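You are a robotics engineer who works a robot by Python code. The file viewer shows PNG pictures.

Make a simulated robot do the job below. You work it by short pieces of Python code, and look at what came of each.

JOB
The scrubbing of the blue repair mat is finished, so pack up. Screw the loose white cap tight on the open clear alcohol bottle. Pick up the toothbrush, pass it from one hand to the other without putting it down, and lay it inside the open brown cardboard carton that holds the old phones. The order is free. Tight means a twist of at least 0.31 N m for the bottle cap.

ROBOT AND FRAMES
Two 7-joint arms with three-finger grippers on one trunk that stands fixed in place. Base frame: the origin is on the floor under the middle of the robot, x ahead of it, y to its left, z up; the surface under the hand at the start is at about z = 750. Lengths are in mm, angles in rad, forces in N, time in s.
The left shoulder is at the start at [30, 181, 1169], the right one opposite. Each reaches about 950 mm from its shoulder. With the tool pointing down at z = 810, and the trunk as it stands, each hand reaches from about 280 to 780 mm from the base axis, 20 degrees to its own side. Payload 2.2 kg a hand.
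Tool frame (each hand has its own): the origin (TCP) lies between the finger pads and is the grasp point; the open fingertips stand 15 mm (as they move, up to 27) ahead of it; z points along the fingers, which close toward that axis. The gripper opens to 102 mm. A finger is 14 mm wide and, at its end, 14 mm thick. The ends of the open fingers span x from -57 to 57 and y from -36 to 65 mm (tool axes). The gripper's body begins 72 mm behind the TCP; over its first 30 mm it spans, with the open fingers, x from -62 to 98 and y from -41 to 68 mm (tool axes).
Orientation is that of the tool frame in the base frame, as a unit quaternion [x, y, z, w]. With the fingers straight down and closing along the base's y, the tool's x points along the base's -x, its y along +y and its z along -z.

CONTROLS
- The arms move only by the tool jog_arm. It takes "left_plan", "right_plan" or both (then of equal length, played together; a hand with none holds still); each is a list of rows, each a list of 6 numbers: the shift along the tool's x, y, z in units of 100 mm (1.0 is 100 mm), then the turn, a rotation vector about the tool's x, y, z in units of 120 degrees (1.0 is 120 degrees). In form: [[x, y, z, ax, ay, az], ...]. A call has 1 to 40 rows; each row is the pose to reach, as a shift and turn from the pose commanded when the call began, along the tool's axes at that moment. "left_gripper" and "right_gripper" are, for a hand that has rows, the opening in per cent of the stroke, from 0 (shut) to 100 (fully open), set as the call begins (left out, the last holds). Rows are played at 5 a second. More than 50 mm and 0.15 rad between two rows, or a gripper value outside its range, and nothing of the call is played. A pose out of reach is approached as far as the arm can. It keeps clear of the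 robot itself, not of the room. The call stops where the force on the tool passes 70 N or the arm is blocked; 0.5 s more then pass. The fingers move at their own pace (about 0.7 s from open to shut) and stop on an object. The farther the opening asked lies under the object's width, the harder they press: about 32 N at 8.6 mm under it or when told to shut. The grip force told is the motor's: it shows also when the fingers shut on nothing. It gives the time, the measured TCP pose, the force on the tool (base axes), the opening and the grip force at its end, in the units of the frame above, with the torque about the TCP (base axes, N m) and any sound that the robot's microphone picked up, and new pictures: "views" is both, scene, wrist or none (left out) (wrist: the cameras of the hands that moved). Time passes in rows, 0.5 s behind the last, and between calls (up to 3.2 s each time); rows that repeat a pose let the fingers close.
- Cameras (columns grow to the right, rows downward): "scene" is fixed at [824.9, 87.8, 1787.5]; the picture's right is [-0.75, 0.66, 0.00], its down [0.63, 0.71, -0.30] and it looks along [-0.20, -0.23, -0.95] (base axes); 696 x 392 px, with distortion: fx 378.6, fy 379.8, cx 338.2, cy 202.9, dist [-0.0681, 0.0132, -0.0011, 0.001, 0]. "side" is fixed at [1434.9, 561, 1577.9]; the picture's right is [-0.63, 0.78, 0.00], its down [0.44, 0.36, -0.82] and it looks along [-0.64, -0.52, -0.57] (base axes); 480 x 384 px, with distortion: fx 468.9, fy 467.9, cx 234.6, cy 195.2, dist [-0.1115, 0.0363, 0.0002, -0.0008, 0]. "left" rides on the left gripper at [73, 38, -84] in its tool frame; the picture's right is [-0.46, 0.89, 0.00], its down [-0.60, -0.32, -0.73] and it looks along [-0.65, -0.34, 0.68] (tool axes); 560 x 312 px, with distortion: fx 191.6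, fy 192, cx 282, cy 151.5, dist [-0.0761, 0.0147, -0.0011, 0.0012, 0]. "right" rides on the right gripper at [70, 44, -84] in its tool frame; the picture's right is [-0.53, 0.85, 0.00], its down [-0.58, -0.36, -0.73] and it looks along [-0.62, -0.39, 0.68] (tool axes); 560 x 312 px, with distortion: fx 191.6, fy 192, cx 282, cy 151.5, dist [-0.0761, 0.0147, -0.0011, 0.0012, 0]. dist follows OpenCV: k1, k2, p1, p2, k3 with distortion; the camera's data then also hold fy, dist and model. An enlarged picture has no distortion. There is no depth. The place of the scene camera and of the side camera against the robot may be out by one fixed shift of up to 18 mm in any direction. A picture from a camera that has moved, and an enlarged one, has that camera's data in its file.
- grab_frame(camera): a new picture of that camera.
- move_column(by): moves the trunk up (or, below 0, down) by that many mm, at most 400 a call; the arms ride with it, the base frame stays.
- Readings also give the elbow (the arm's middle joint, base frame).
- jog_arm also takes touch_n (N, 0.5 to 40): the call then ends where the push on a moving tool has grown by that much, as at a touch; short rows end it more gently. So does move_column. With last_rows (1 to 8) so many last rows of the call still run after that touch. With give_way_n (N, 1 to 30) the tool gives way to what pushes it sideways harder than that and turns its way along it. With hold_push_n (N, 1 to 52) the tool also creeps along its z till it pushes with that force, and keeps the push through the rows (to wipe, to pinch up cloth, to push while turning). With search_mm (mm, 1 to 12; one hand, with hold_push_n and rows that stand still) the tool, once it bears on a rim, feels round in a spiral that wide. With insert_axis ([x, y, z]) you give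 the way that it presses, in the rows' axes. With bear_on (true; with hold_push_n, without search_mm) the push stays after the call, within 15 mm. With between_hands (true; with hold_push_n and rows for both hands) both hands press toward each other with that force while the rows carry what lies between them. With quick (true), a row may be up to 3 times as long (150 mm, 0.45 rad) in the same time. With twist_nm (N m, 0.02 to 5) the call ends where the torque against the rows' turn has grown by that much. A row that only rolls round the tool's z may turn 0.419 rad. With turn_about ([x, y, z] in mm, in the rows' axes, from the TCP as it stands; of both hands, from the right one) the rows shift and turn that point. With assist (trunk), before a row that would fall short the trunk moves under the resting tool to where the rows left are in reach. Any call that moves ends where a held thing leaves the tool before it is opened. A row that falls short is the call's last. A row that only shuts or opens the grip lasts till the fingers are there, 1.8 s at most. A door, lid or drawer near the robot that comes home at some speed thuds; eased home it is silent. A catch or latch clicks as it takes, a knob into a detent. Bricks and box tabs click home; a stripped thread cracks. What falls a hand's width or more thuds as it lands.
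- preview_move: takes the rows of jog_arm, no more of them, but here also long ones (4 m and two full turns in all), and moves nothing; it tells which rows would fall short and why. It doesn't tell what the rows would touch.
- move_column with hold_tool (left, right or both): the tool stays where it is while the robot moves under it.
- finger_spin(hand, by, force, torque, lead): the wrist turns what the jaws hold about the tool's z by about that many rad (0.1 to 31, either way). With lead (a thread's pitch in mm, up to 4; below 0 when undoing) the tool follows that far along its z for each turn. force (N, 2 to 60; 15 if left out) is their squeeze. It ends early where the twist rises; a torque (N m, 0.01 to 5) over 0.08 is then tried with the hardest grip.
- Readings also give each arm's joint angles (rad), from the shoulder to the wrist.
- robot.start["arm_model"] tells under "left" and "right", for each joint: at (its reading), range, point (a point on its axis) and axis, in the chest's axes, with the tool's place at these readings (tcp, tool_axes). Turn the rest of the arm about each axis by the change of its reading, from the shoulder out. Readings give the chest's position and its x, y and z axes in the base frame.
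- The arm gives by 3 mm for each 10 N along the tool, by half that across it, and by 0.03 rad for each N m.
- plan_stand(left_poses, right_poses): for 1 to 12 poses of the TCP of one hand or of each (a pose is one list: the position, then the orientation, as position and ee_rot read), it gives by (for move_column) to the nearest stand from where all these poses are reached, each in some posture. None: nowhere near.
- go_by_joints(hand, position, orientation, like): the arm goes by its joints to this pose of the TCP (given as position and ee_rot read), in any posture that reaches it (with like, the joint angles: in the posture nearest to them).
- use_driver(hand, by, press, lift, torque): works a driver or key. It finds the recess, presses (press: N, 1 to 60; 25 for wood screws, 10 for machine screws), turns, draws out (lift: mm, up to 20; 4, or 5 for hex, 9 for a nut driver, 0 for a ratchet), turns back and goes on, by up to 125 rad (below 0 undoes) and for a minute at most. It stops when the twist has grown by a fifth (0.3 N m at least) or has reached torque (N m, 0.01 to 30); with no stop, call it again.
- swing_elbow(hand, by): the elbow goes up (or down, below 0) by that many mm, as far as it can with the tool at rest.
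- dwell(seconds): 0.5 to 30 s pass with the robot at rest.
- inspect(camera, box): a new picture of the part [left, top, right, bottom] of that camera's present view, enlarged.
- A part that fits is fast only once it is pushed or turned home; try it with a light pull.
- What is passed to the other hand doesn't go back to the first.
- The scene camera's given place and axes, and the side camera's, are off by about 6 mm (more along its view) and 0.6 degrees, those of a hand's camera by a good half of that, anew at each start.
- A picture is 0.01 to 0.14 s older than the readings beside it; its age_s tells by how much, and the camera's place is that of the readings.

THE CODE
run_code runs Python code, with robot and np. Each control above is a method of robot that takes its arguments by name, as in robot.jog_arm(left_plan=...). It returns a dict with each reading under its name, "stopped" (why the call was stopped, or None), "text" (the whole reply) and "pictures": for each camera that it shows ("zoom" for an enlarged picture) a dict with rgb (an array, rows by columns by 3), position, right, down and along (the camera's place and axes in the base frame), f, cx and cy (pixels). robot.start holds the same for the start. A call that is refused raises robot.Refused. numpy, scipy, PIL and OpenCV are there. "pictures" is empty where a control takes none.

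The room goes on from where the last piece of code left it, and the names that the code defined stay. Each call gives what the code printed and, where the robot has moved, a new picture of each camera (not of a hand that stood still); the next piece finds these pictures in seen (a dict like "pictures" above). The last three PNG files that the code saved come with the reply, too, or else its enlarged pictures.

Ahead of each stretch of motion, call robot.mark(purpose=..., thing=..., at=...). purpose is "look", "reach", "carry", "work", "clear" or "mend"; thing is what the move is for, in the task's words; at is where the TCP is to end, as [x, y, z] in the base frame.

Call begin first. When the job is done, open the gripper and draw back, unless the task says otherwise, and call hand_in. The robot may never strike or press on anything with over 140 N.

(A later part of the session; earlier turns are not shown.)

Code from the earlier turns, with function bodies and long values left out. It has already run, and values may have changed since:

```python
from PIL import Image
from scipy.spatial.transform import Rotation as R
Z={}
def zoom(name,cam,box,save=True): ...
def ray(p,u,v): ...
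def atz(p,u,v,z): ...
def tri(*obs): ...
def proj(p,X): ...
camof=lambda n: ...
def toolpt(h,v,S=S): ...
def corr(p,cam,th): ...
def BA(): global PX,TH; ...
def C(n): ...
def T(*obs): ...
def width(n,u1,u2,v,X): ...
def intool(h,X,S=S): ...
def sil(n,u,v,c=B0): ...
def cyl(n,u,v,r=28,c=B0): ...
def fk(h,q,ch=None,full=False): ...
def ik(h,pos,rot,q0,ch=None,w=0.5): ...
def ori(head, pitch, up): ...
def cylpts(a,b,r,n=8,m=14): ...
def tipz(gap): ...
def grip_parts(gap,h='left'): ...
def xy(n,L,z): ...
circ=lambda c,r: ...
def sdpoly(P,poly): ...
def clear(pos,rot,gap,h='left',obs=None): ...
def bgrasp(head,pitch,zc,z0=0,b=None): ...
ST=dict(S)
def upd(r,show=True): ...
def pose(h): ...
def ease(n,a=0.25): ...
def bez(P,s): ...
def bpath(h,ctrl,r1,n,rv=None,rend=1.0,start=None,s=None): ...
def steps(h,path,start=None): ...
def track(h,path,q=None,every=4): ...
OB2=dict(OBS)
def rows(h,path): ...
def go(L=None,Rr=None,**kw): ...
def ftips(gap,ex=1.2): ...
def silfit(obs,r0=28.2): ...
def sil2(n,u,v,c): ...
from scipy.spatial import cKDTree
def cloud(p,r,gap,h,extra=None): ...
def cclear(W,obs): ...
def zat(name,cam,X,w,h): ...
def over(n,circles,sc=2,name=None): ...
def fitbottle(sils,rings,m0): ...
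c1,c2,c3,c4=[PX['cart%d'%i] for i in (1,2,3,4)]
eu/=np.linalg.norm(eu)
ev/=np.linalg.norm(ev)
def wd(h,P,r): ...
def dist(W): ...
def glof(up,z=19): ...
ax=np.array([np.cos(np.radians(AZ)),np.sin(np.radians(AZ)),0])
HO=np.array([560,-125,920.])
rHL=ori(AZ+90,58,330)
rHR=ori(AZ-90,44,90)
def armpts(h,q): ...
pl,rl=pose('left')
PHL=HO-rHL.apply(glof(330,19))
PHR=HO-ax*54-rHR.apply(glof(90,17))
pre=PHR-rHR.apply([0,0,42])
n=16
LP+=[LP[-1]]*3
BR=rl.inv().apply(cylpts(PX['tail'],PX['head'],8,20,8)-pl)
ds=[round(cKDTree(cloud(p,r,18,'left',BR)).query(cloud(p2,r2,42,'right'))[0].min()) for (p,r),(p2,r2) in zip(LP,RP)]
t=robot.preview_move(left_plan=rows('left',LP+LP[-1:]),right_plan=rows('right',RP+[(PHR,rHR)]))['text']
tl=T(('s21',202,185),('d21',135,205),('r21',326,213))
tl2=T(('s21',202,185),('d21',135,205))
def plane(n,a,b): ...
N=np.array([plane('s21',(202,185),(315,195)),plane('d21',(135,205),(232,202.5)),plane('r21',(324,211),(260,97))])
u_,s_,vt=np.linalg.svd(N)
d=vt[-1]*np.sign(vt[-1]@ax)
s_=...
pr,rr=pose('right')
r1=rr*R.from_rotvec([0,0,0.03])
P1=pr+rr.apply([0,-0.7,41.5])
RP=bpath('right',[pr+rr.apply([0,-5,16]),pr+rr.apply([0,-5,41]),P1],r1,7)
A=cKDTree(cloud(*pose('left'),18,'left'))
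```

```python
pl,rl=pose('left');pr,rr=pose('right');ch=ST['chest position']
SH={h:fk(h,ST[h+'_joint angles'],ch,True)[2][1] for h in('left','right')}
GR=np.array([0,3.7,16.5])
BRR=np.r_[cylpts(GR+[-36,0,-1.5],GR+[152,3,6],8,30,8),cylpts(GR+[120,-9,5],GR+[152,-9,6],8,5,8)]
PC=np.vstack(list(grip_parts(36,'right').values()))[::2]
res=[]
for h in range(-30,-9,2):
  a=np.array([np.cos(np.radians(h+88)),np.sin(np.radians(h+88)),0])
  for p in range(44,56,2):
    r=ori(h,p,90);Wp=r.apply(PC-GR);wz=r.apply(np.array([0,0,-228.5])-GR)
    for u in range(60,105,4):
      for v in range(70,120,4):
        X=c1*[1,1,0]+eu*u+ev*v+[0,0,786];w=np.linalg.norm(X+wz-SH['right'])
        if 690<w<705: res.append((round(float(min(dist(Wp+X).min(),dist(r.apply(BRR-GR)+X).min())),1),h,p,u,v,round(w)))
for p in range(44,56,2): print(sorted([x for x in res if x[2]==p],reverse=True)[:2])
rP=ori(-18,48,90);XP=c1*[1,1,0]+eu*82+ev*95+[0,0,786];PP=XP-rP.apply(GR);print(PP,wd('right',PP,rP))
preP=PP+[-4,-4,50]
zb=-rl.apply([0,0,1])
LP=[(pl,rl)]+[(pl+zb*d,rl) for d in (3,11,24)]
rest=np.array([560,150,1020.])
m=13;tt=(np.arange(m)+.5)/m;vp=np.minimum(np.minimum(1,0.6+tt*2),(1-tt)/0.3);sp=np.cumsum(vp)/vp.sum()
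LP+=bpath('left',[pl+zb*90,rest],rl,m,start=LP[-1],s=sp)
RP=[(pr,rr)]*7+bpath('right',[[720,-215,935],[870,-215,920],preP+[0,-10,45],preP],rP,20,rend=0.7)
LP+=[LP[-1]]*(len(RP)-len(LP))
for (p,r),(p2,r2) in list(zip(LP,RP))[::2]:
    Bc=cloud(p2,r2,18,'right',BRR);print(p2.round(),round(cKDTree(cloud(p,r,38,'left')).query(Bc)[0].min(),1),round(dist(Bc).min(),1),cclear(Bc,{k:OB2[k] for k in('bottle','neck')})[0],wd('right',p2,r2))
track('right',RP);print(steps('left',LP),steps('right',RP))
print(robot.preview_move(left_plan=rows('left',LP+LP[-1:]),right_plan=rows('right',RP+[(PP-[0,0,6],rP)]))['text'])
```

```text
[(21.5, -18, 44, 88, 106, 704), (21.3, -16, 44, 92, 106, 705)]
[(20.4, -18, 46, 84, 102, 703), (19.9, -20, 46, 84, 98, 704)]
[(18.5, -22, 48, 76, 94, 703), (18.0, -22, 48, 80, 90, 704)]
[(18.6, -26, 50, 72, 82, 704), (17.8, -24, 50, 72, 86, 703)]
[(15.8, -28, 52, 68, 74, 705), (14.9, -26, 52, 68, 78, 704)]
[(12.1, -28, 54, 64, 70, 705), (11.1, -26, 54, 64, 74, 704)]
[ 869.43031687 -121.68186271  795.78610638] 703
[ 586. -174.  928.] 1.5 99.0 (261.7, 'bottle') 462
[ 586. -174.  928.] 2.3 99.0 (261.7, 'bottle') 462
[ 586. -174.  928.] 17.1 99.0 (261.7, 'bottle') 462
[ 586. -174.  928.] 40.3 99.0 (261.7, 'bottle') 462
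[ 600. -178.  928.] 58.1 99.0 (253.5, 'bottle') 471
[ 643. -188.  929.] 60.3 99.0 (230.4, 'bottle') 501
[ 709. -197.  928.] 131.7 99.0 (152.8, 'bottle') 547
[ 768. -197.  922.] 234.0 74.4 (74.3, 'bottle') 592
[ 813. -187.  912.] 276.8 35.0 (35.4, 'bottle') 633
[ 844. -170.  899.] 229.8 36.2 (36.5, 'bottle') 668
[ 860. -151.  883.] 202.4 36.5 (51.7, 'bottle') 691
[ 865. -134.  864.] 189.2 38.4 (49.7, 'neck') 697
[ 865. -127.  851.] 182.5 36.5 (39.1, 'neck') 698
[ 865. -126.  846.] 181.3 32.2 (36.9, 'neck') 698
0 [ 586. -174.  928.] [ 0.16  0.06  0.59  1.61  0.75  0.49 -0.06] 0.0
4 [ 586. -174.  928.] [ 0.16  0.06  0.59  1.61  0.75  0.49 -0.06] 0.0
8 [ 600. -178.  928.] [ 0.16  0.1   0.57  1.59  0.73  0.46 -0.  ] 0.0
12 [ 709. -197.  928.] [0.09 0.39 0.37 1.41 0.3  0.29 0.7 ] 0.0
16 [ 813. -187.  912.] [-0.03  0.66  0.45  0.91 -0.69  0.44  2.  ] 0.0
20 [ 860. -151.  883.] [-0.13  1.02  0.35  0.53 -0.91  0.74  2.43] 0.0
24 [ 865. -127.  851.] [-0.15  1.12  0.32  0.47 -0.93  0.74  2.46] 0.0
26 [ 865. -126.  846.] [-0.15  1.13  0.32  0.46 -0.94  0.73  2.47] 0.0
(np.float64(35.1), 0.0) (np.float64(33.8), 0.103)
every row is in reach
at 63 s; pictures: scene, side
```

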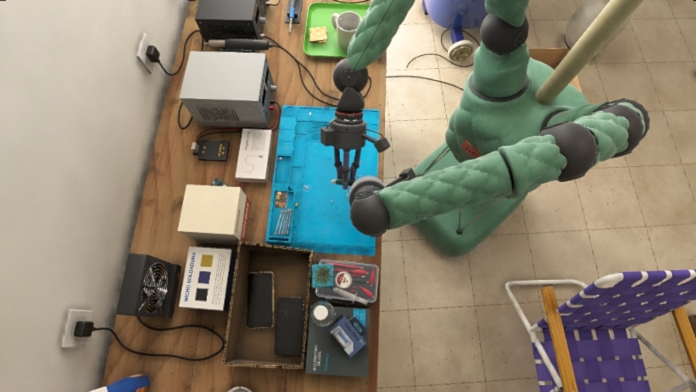

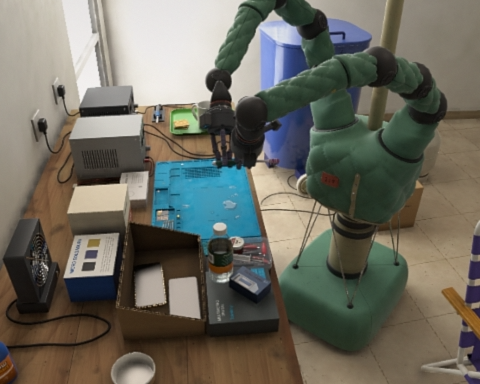

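```python
rP=ori(-22,48,90);XP=c1*[1,1,0]+eu*78+ev*92+[0,0,786];PP=XP-rP.apply(GR)
preP=PP+[-2,-4,48]
RP=bpath('right',[[720,-220,935],[870,-220,920],preP+[0,-10,45],preP],rP,22,rend=0.72)
s=ease(22)
RP=[(pr,rr)]*7+[(p,r*R.from_rotvec([np.radians(10)*np.sin(np.pi*min(1,t/0.55))**2,0,0])) for (p,r),t in zip(RP,s)]
LP=LP[:17]+[LP[-1]]*(len(RP)-17)
print([round(np.degrees(np.arcsin(-r.apply([0,0,1])[2]))) for p,r in RP[7:]])
dm=min(dist(cloud(p,r,18,'right',BRR)).min() for p,r in RP);print(dm,steps('right',RP));track('right',RP,every=3)
t=robot.preview_move(left_plan=rows('left',LP+LP[-1:]),right_plan=rows('right',RP+[(PP-[0,0,6],rP)]))['text'];print(t)
if dm>22 and t.startswith('every'):
    robot.mark(purpose='carry',thing='toothbrush',at=PP.round().tolist())
    go(LP,RP,left_gripper=40)
    zoom('s24','scene',[215,235,385,385]);zoom('d24','side',[110,195,240,335]);zoom('r24','right',[130,0,430,200])
```

```text
[44, 44, 45, 47, 50, 53, 55, 55, 53, 50, 48, 47, 48, 48, 48, 48, 48, 48, 48, 48, 48, 48]
33.024528904412776 (np.float64(31.6), 0.114)
0 [ 586. -174.  928.] [ 0.16  0.06  0.59  1.61  0.75  0.49 -0.06] 0.0
3 [ 586. -174.  928.] [ 0.16  0.06  0.59  1.61  0.75  0.49 -0.06] 0.0
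6 [ 586. -174.  928.] [ 0.16  0.06  0.59  1.61  0.75  0.49 -0.06] 0.0
9 [ 612. -182.  929.] [0.15 0.13 0.54 1.57 0.67 0.44 0.09] 0.0
12 [ 691. -199.  928.] [0.07 0.39 0.37 1.36 0.05 0.46 0.92] 0.0
15 [ 772. -200.  921.] [ 0.01  0.61  0.34  1.09 -0.35  0.5   1.55] 0.0
18 [ 828. -183.  906.] [-0.07  0.74  0.45  0.8  -0.83  0.53  2.23] 0.0
21 [ 856. -156.  885.] [-0.14  1.02  0.34  0.52 -0.95  0.78  2.51] 0.0
24 [ 863. -132.  859.] [-0.16  1.13  0.3   0.46 -0.96  0.79  2.53] 0.0
27 [ 863. -126.  845.] [-0.16  1.16  0.31  0.45 -0.97  0.78  2.55] 0.0
28 [ 863. -125.  844.] [-0.16  1.16  0.31  0.45 -0.97  0.78  2.55] 0.0
every row is in reach
time_s: 70.3
left_position: [558.1, 151.4, 1021.5]
left_ee_rot: [-0.127, 0.953, -0.168, -0.219]
left_ft_force: [0.0, 0.1, 0.9]
left_wrist_torque: [0.0, 0.03, 0.0]
left_finger_gap: 38.3
left_finger_force: 0.1
left_joint angles: [-0.038, 0.649, 0.063, 1.082, 0.077, 1.728, 0.368]
left_elbow: [293.2, 261.2, 1251.4]
right_position: [863.9, -127.1, 846.3]
right_ee_rot: [0.773, 0.522, 0.201, 0.298]
right_ft_force: [0.8, 0.2, -0.1]
right_wrist_torque: [-0.02, 0.01, 0.02]
right_finger_gap: 18.0
right_finger_force: 32.0
right_joint angles: [-0.162, 1.131, 0.291, 0.513, -1.002, 0.768, 2.587]
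right_elbow: [385.7, -149.5, 1083.9]
left joints allow a turn about the tool's z of: [3.316, -2.618]
right joints allow a turn about the tool's z of: [0.524, -5.585]
trunk travel left (down, up): [-82.0, 458.0]
chest position: [4.4, -0.3, 995.8]
chest axes: [[1.0, 0.0, -0.0044], [0.0, 1.0, -0.0005], [0.0044, 0.0005, 1.0]]
s24 956.5 447.5 -81.1 (390, 696, 3)
d24 1262.5 403.0 0.4 (384, 480, 3)
r24 277.4 284.4 237.6 (312, 560, 3)
at 70 s; pictures: scene, right, left, side, s24.png, d24.png, r24.png
```

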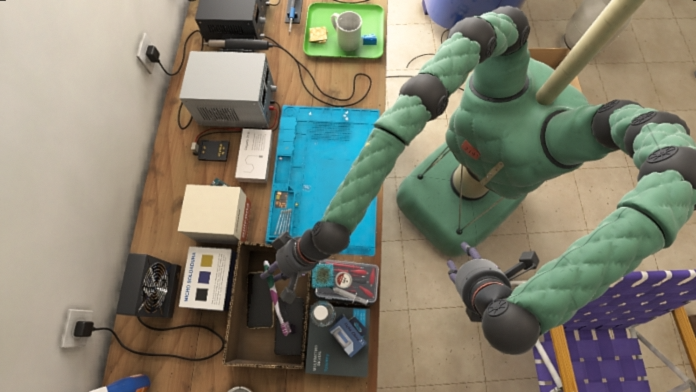

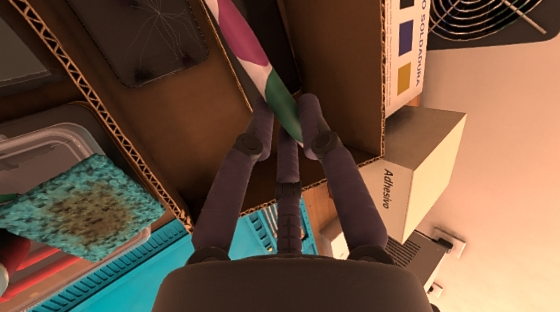

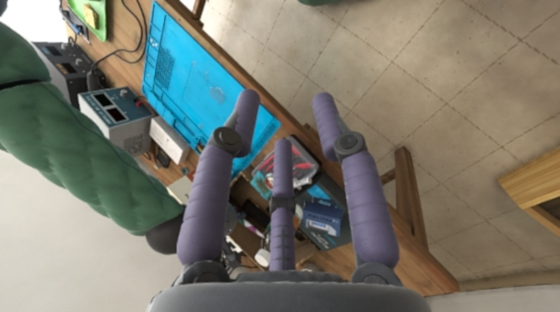

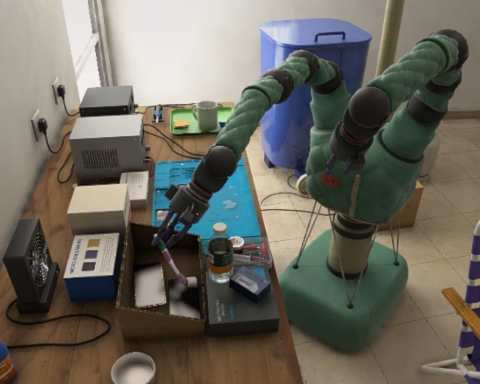

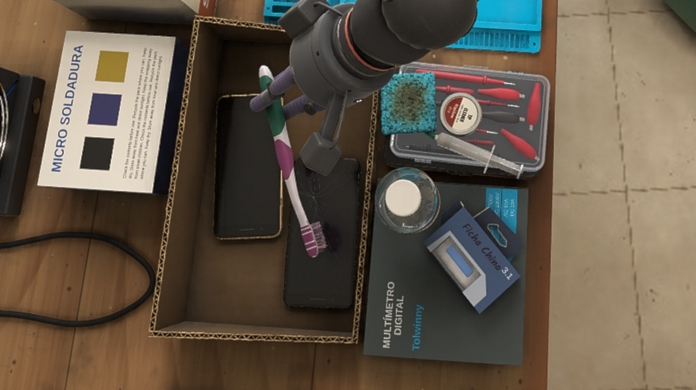

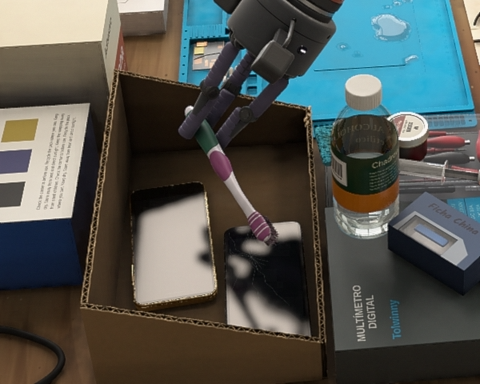

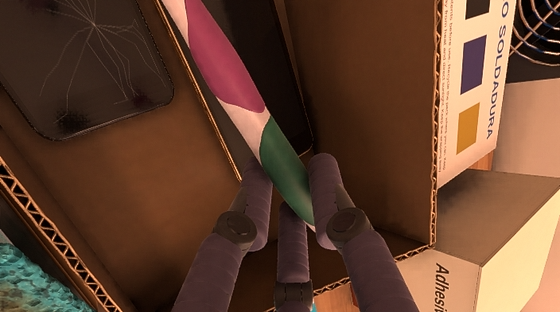

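```python
uv=lambda X:(round(float((X-c1)@eu)),round(float((X-c1)@ev)),round(float(X[2]),1))
tl=T(('s24',263,66),('d24',188,107))[0];hdp=T(('s24',314,256),('d24',268,238))[0]
pr,rr=pose('right');print(uv(tl),uv(hdp),intool('right',tl,ST),intool('right',hdp,ST))
Pf=pr+[1,1,-58]
for g in (18,36):
    W=cloud(Pf,rr,g,'right');print(g,uv(W[W[:,2].argmin()]),dist(W).min(),[uv(Pf+rr.apply(f)) for f in ftips(g)])
RP=[(pr+np.array([1,1,0])*min(1,d/40)-[0,0,d],rr) for d in (5,10,15,20,25,30,35,40,45,49,52,54,56,58)]
robot.mark(purpose='carry',thing='toothbrush',at=Pf.round().tolist())
go(None,RP,touch_n=2)
zoom('s25','scene',[215,235,385,385]);zoom('d25','side',[125,225,225,320]);zoom('r25','right',[130,0,430,200])
```

```text
(40, 109, 836.1) (212, 40, 835.0) [-36.    3.2  16.7] [149.3   5.8  20.4]
18 (86, 82, 759.2) 14.262555909810397 [(81, 110, 780.7), (60, 99, 763.4), (87, 87, 763.4)]
36 (92, 77, 755.3) 14.122139684279563 [(84, 117, 785.9), (52, 99, 759.5), (93, 81, 759.5)]
time_s: 73.6
left_position: [558.1, 151.5, 1021.5]
left_ee_rot: [-0.127, 0.953, -0.168, -0.219]
left_ft_force: [0.3, -0.6, -0.3]
left_wrist_torque: [0.02, 0.0, -0.02]
left_finger_gap: 38.3
left_finger_force: 0.1
left_joint angles: [-0.038, 0.649, 0.063, 1.082, 0.077, 1.728, 0.368]
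left_elbow: [293.2, 261.2, 1251.4]
right_position: [864.3, -124.4, 788.0]
right_ee_rot: [0.773, 0.522, 0.202, 0.299]
right_ft_force: [0.6, -0.3, 0.0]
right_wrist_torque: [0.01, -0.02, -0.01]
right_finger_gap: 18.0
right_finger_force: 32.2
right_joint angles: [-0.136, 1.213, 0.319, 0.463, -1.056, 0.716, 2.644]
right_elbow: [390.1, -146.2, 1049.5]
right joints allow a turn about the tool's z of: [0.524, -5.585]
trunk travel left (down, up): [-82.0, 458.0]
chest position: [4.5, -0.2, 995.8]
chest axes: [[1.0, 0.0, -0.0044], [0.0, 1.0, -0.0006], [0.0044, 0.0006, 1.0]]
s25 956.5 447.5 -81.1 (390, 696, 3)
d25 1858.1 479.0 -118.3 (384, 480, 3)
r25 277.4 284.4 237.6 (312, 560, 3)
at 74 s; pictures: scene, right, side, s25.png, d25.png, r25.png
```

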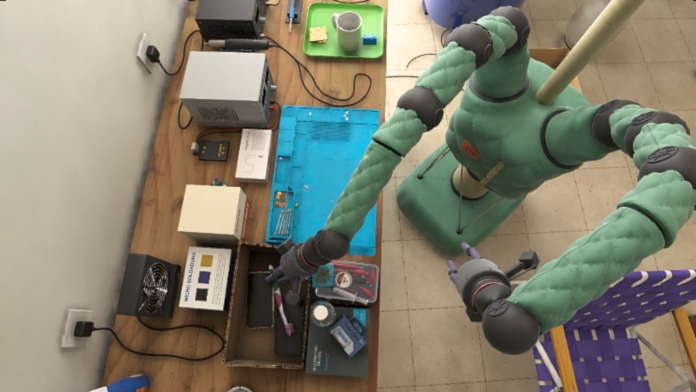

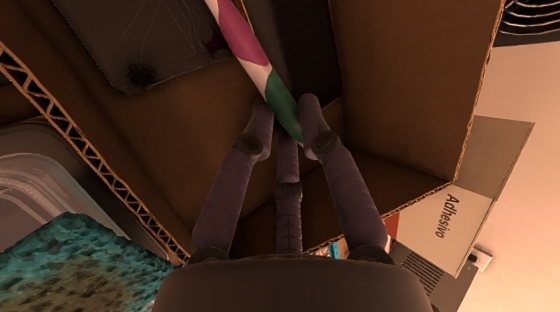

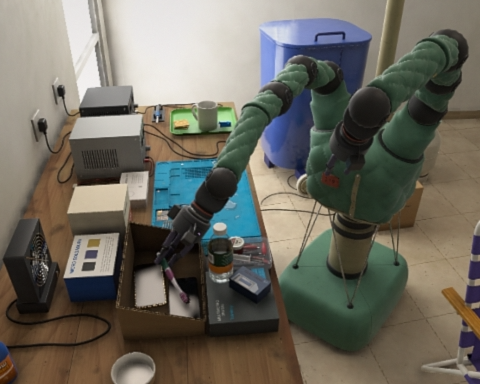

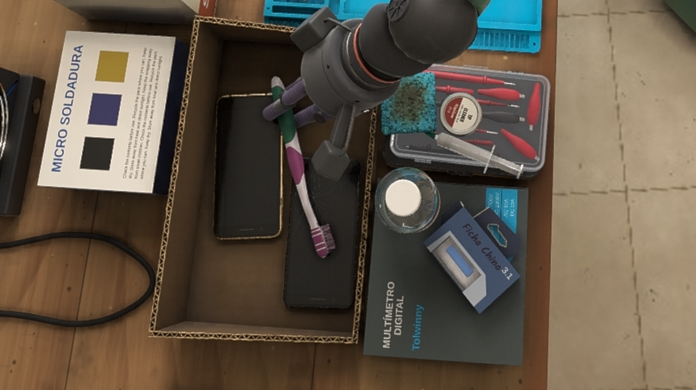

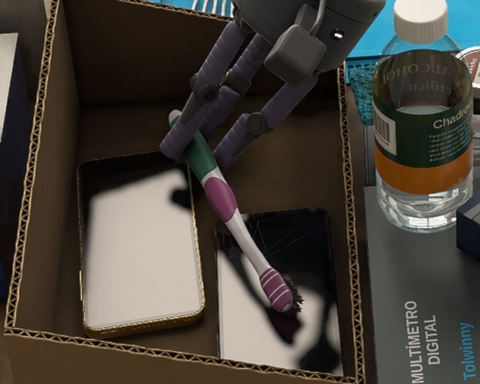

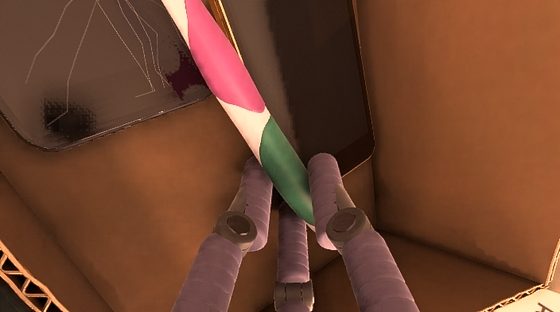

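```python
robot.mark(purpose='clear',thing='toothbrush',at=pose('right')[0].round().tolist())
upd(robot.jog_arm(right_plan=[[0]*6],right_gripper=38))
zoom('s26','scene',[230,255,350,350]);zoom('d26','side',[125,225,225,320]);zoom('r26','right',[130,0,430,200])
```

```text
time_s: 74.4
left_position: [558.1, 151.5, 1021.5]
left_ee_rot: [-0.127, 0.953, -0.168, -0.219]
left_ft_force: [-0.7, -0.6, 0.1]
left_mean force: [0.0, -0.11, 0.04]
left_wrist_torque: [0.01, 0.0, 0.0]
left_finger_gap: 38.3
left_finger_force: 0.1
left_joint angles: [-0.038, 0.649, 0.063, 1.082, 0.077, 1.728, 0.368]
left_elbow: [293.2, 261.2, 1251.4]
right_position: [863.9, -124.8, 788.6]
right_ee_rot: [0.773, 0.522, 0.201, 0.299]
right_ft_force: [-0.7, -0.4, -0.3]
right_mean force: [0.09, 0.22, -0.28]
right_wrist_torque: [0.02, 0.0, 0.01]
right_finger_gap: 36.6
right_finger_force: 0.1
right_joint angles: [-0.136, 1.211, 0.321, 0.463, -1.054, 0.716, 2.644]
right_elbow: [389.8, -146.7, 1046.9]
right joints allow a turn about the tool's z of: [0.524, -5.585]
trunk travel left (down, up): [-82.0, 458.0]
chest position: [4.4, -0.2, 995.9]
chest axes: [[1.0, 0.0, -0.0044], [0.0, 1.0, -0.0006], [0.0044, 0.0006, 1.0]]
s26 1515.6 544.8 -208.3 (390, 696, 3)
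d26 1858.1 479.0 -118.3 (384, 480, 3)
r26 277.4 284.4 237.6 (312, 560, 3)
at 74 s; pictures: scene, right, side, s26.png, d26.png, r26.png
```

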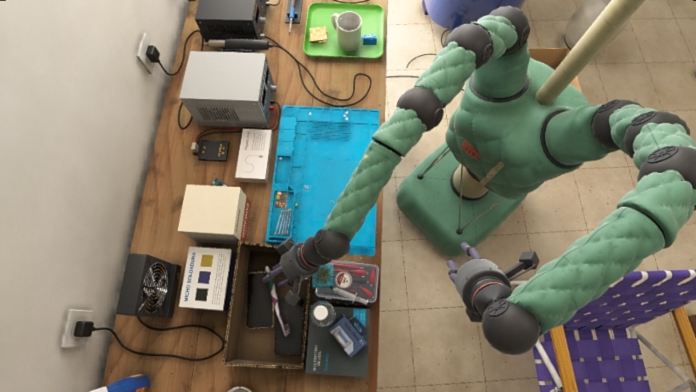

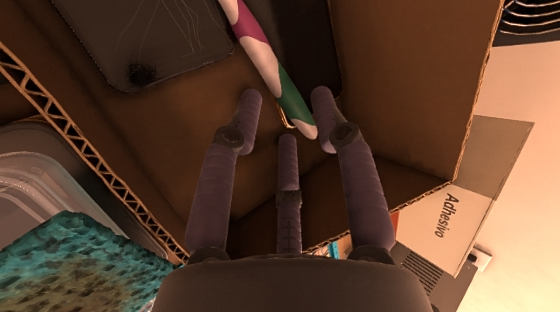

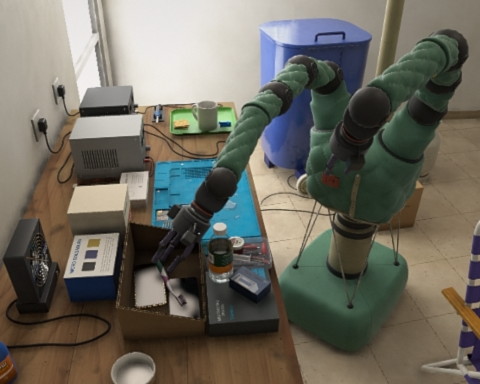

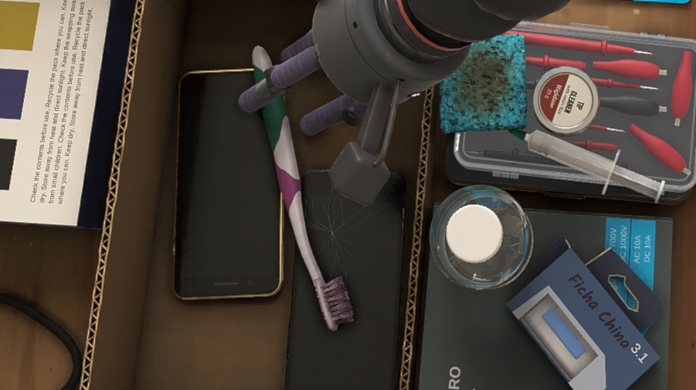

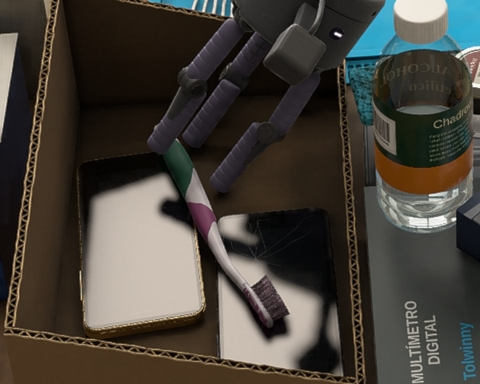

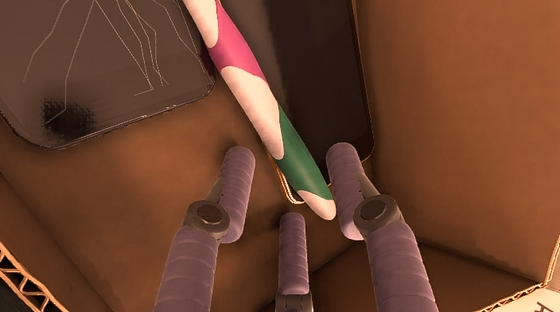

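```python
pr,rr=pose('right');zb=-rr.apply([0,0,1])
end=np.array([700,-180,985.])
RP=bpath('right',[pr+zb*45+[0,0,8],pr+[-50,-15,140],end],rr,14)
ds=[round(dist(cloud(p,r,37,'right')).min()) for p,r in RP];print(ds,steps('right',RP));track('right',RP)
t=robot.preview_move(right_plan=rows('right',RP))['text'];print(t)
if min(ds)>10 and t.startswith('every'):
    robot.mark(purpose='clear',thing='toothbrush',at=end.tolist())
    go(None,RP)
    zoom('s27','scene',[215,235,385,385],False);zoom('d27','side',[125,205,285,340])
    Image.fromarray(np.vstack([Z['s4']['rgb'],Z['s27']['rgb']])).save('before_after.png')
    zoom('d28','side',[190,215,270,285])
```

```text
[14, 15, 14, 15, 18, 18, 32, 53, 78, 99, 99, 99, 99, 99] (np.float64(32.5), 0.0)
0 [ 863. -124.  790.] [-0.14  1.23  0.3   0.45 -1.04  0.72  2.63] 0.0
4 [ 837. -124.  841.] [-0.17  0.98  0.45  0.6  -1.09  0.73  2.71] 0.0
8 [ 783. -147.  923.] [-0.19  0.62  0.59  0.85 -1.11  0.74  2.75] 0.0
12 [ 705. -178.  983.] [-0.2   0.26  0.7   1.12 -1.13  0.73  2.79] 0.0
13 [ 700. -180.  985.] [-0.2   0.24  0.7   1.14 -1.13  0.73  2.79] 0.0
every row is in reach
time_s: 78.2
left_position: [558.0, 151.1, 1021.6]
left_ee_rot: [-0.127, 0.953, -0.168, -0.219]
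left_ft_force: [0.2, 0.5, 0.4]
left_wrist_torque: [0.01, 0.01, 0.01]
left_finger_gap: 38.3
left_finger_force: 0.0
left_joint angles: [-0.038, 0.651, 0.063, 1.079, 0.077, 1.728, 0.368]
left_elbow: [296.5, 262.7, 1252.1]
right_position: [700.1, -180.3, 983.1]
right_ee_rot: [0.773, 0.522, 0.201, 0.298]
right_ft_force: [-0.1, 0.0, -0.1]
right_wrist_torque: [0.0, 0.0, -0.01]
right_finger_gap: 36.6
right_finger_force: 0.0
right_joint angles: [-0.206, 0.234, 0.695, 1.157, -1.143, 0.733, 2.805]
right_elbow: [238.1, -229.7, 1261.8]
right joints allow a turn about the tool's z of: [0.349, -5.934]
trunk travel left (down, up): [-82.0, 458.0]
chest position: [4.3, 0.8, 996.6]
chest axes: [[1.0, 0.0, -0.0036], [0.0, 1.0, -0.0002], [0.0036, 0.0002, 1.0]]
s27 956.5 447.5 -81.1 (390, 696, 3)
d27 1307.8 324.0 -27.5 (384, 480, 3)
d28 2552.9 264.9 -108.3 (384, 480, 3)
at 78 s; pictures: scene, right, side, d27.png, before_after.png, d28.png
```

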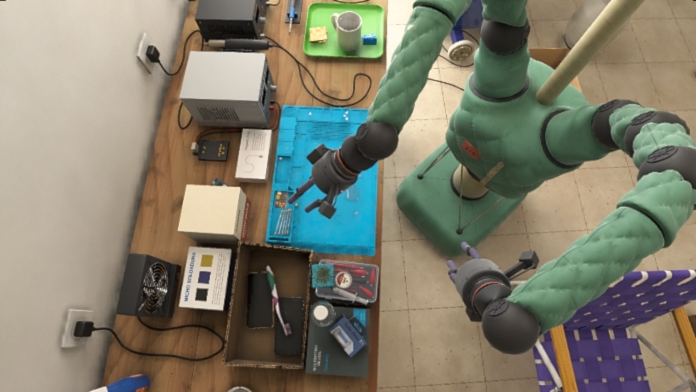

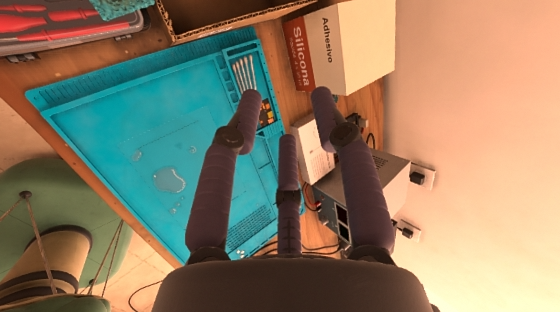

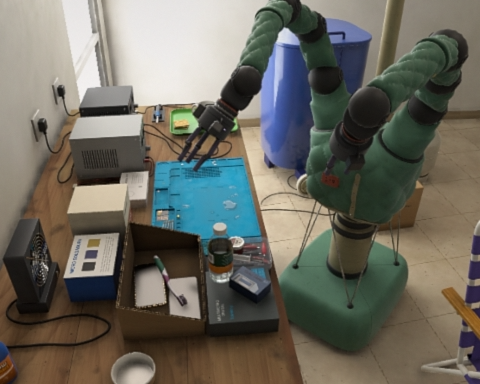

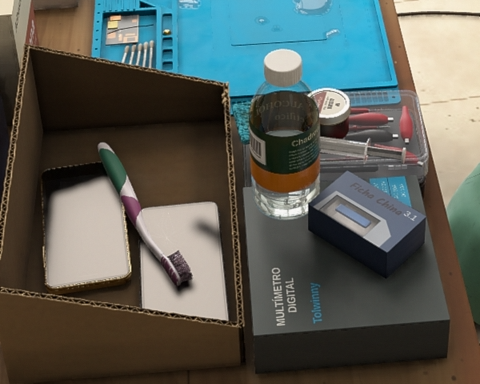

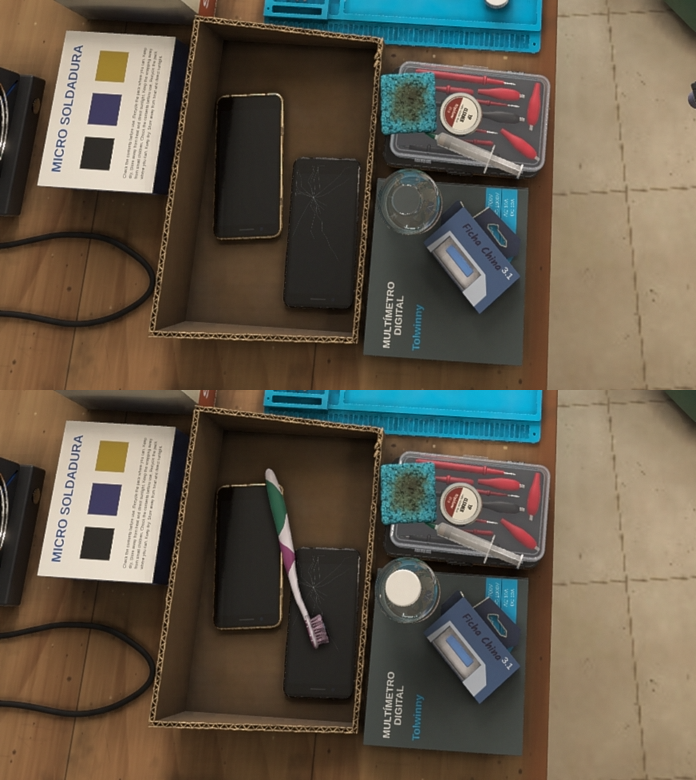

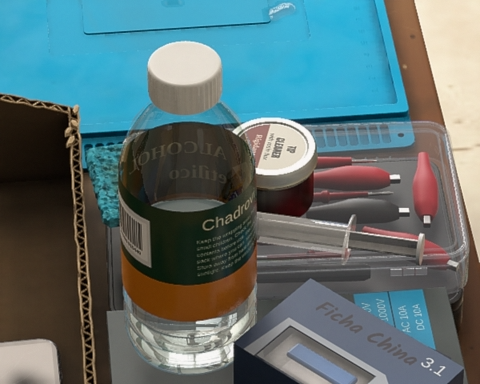

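Request:
hand_in()

```text
Handed in.
```

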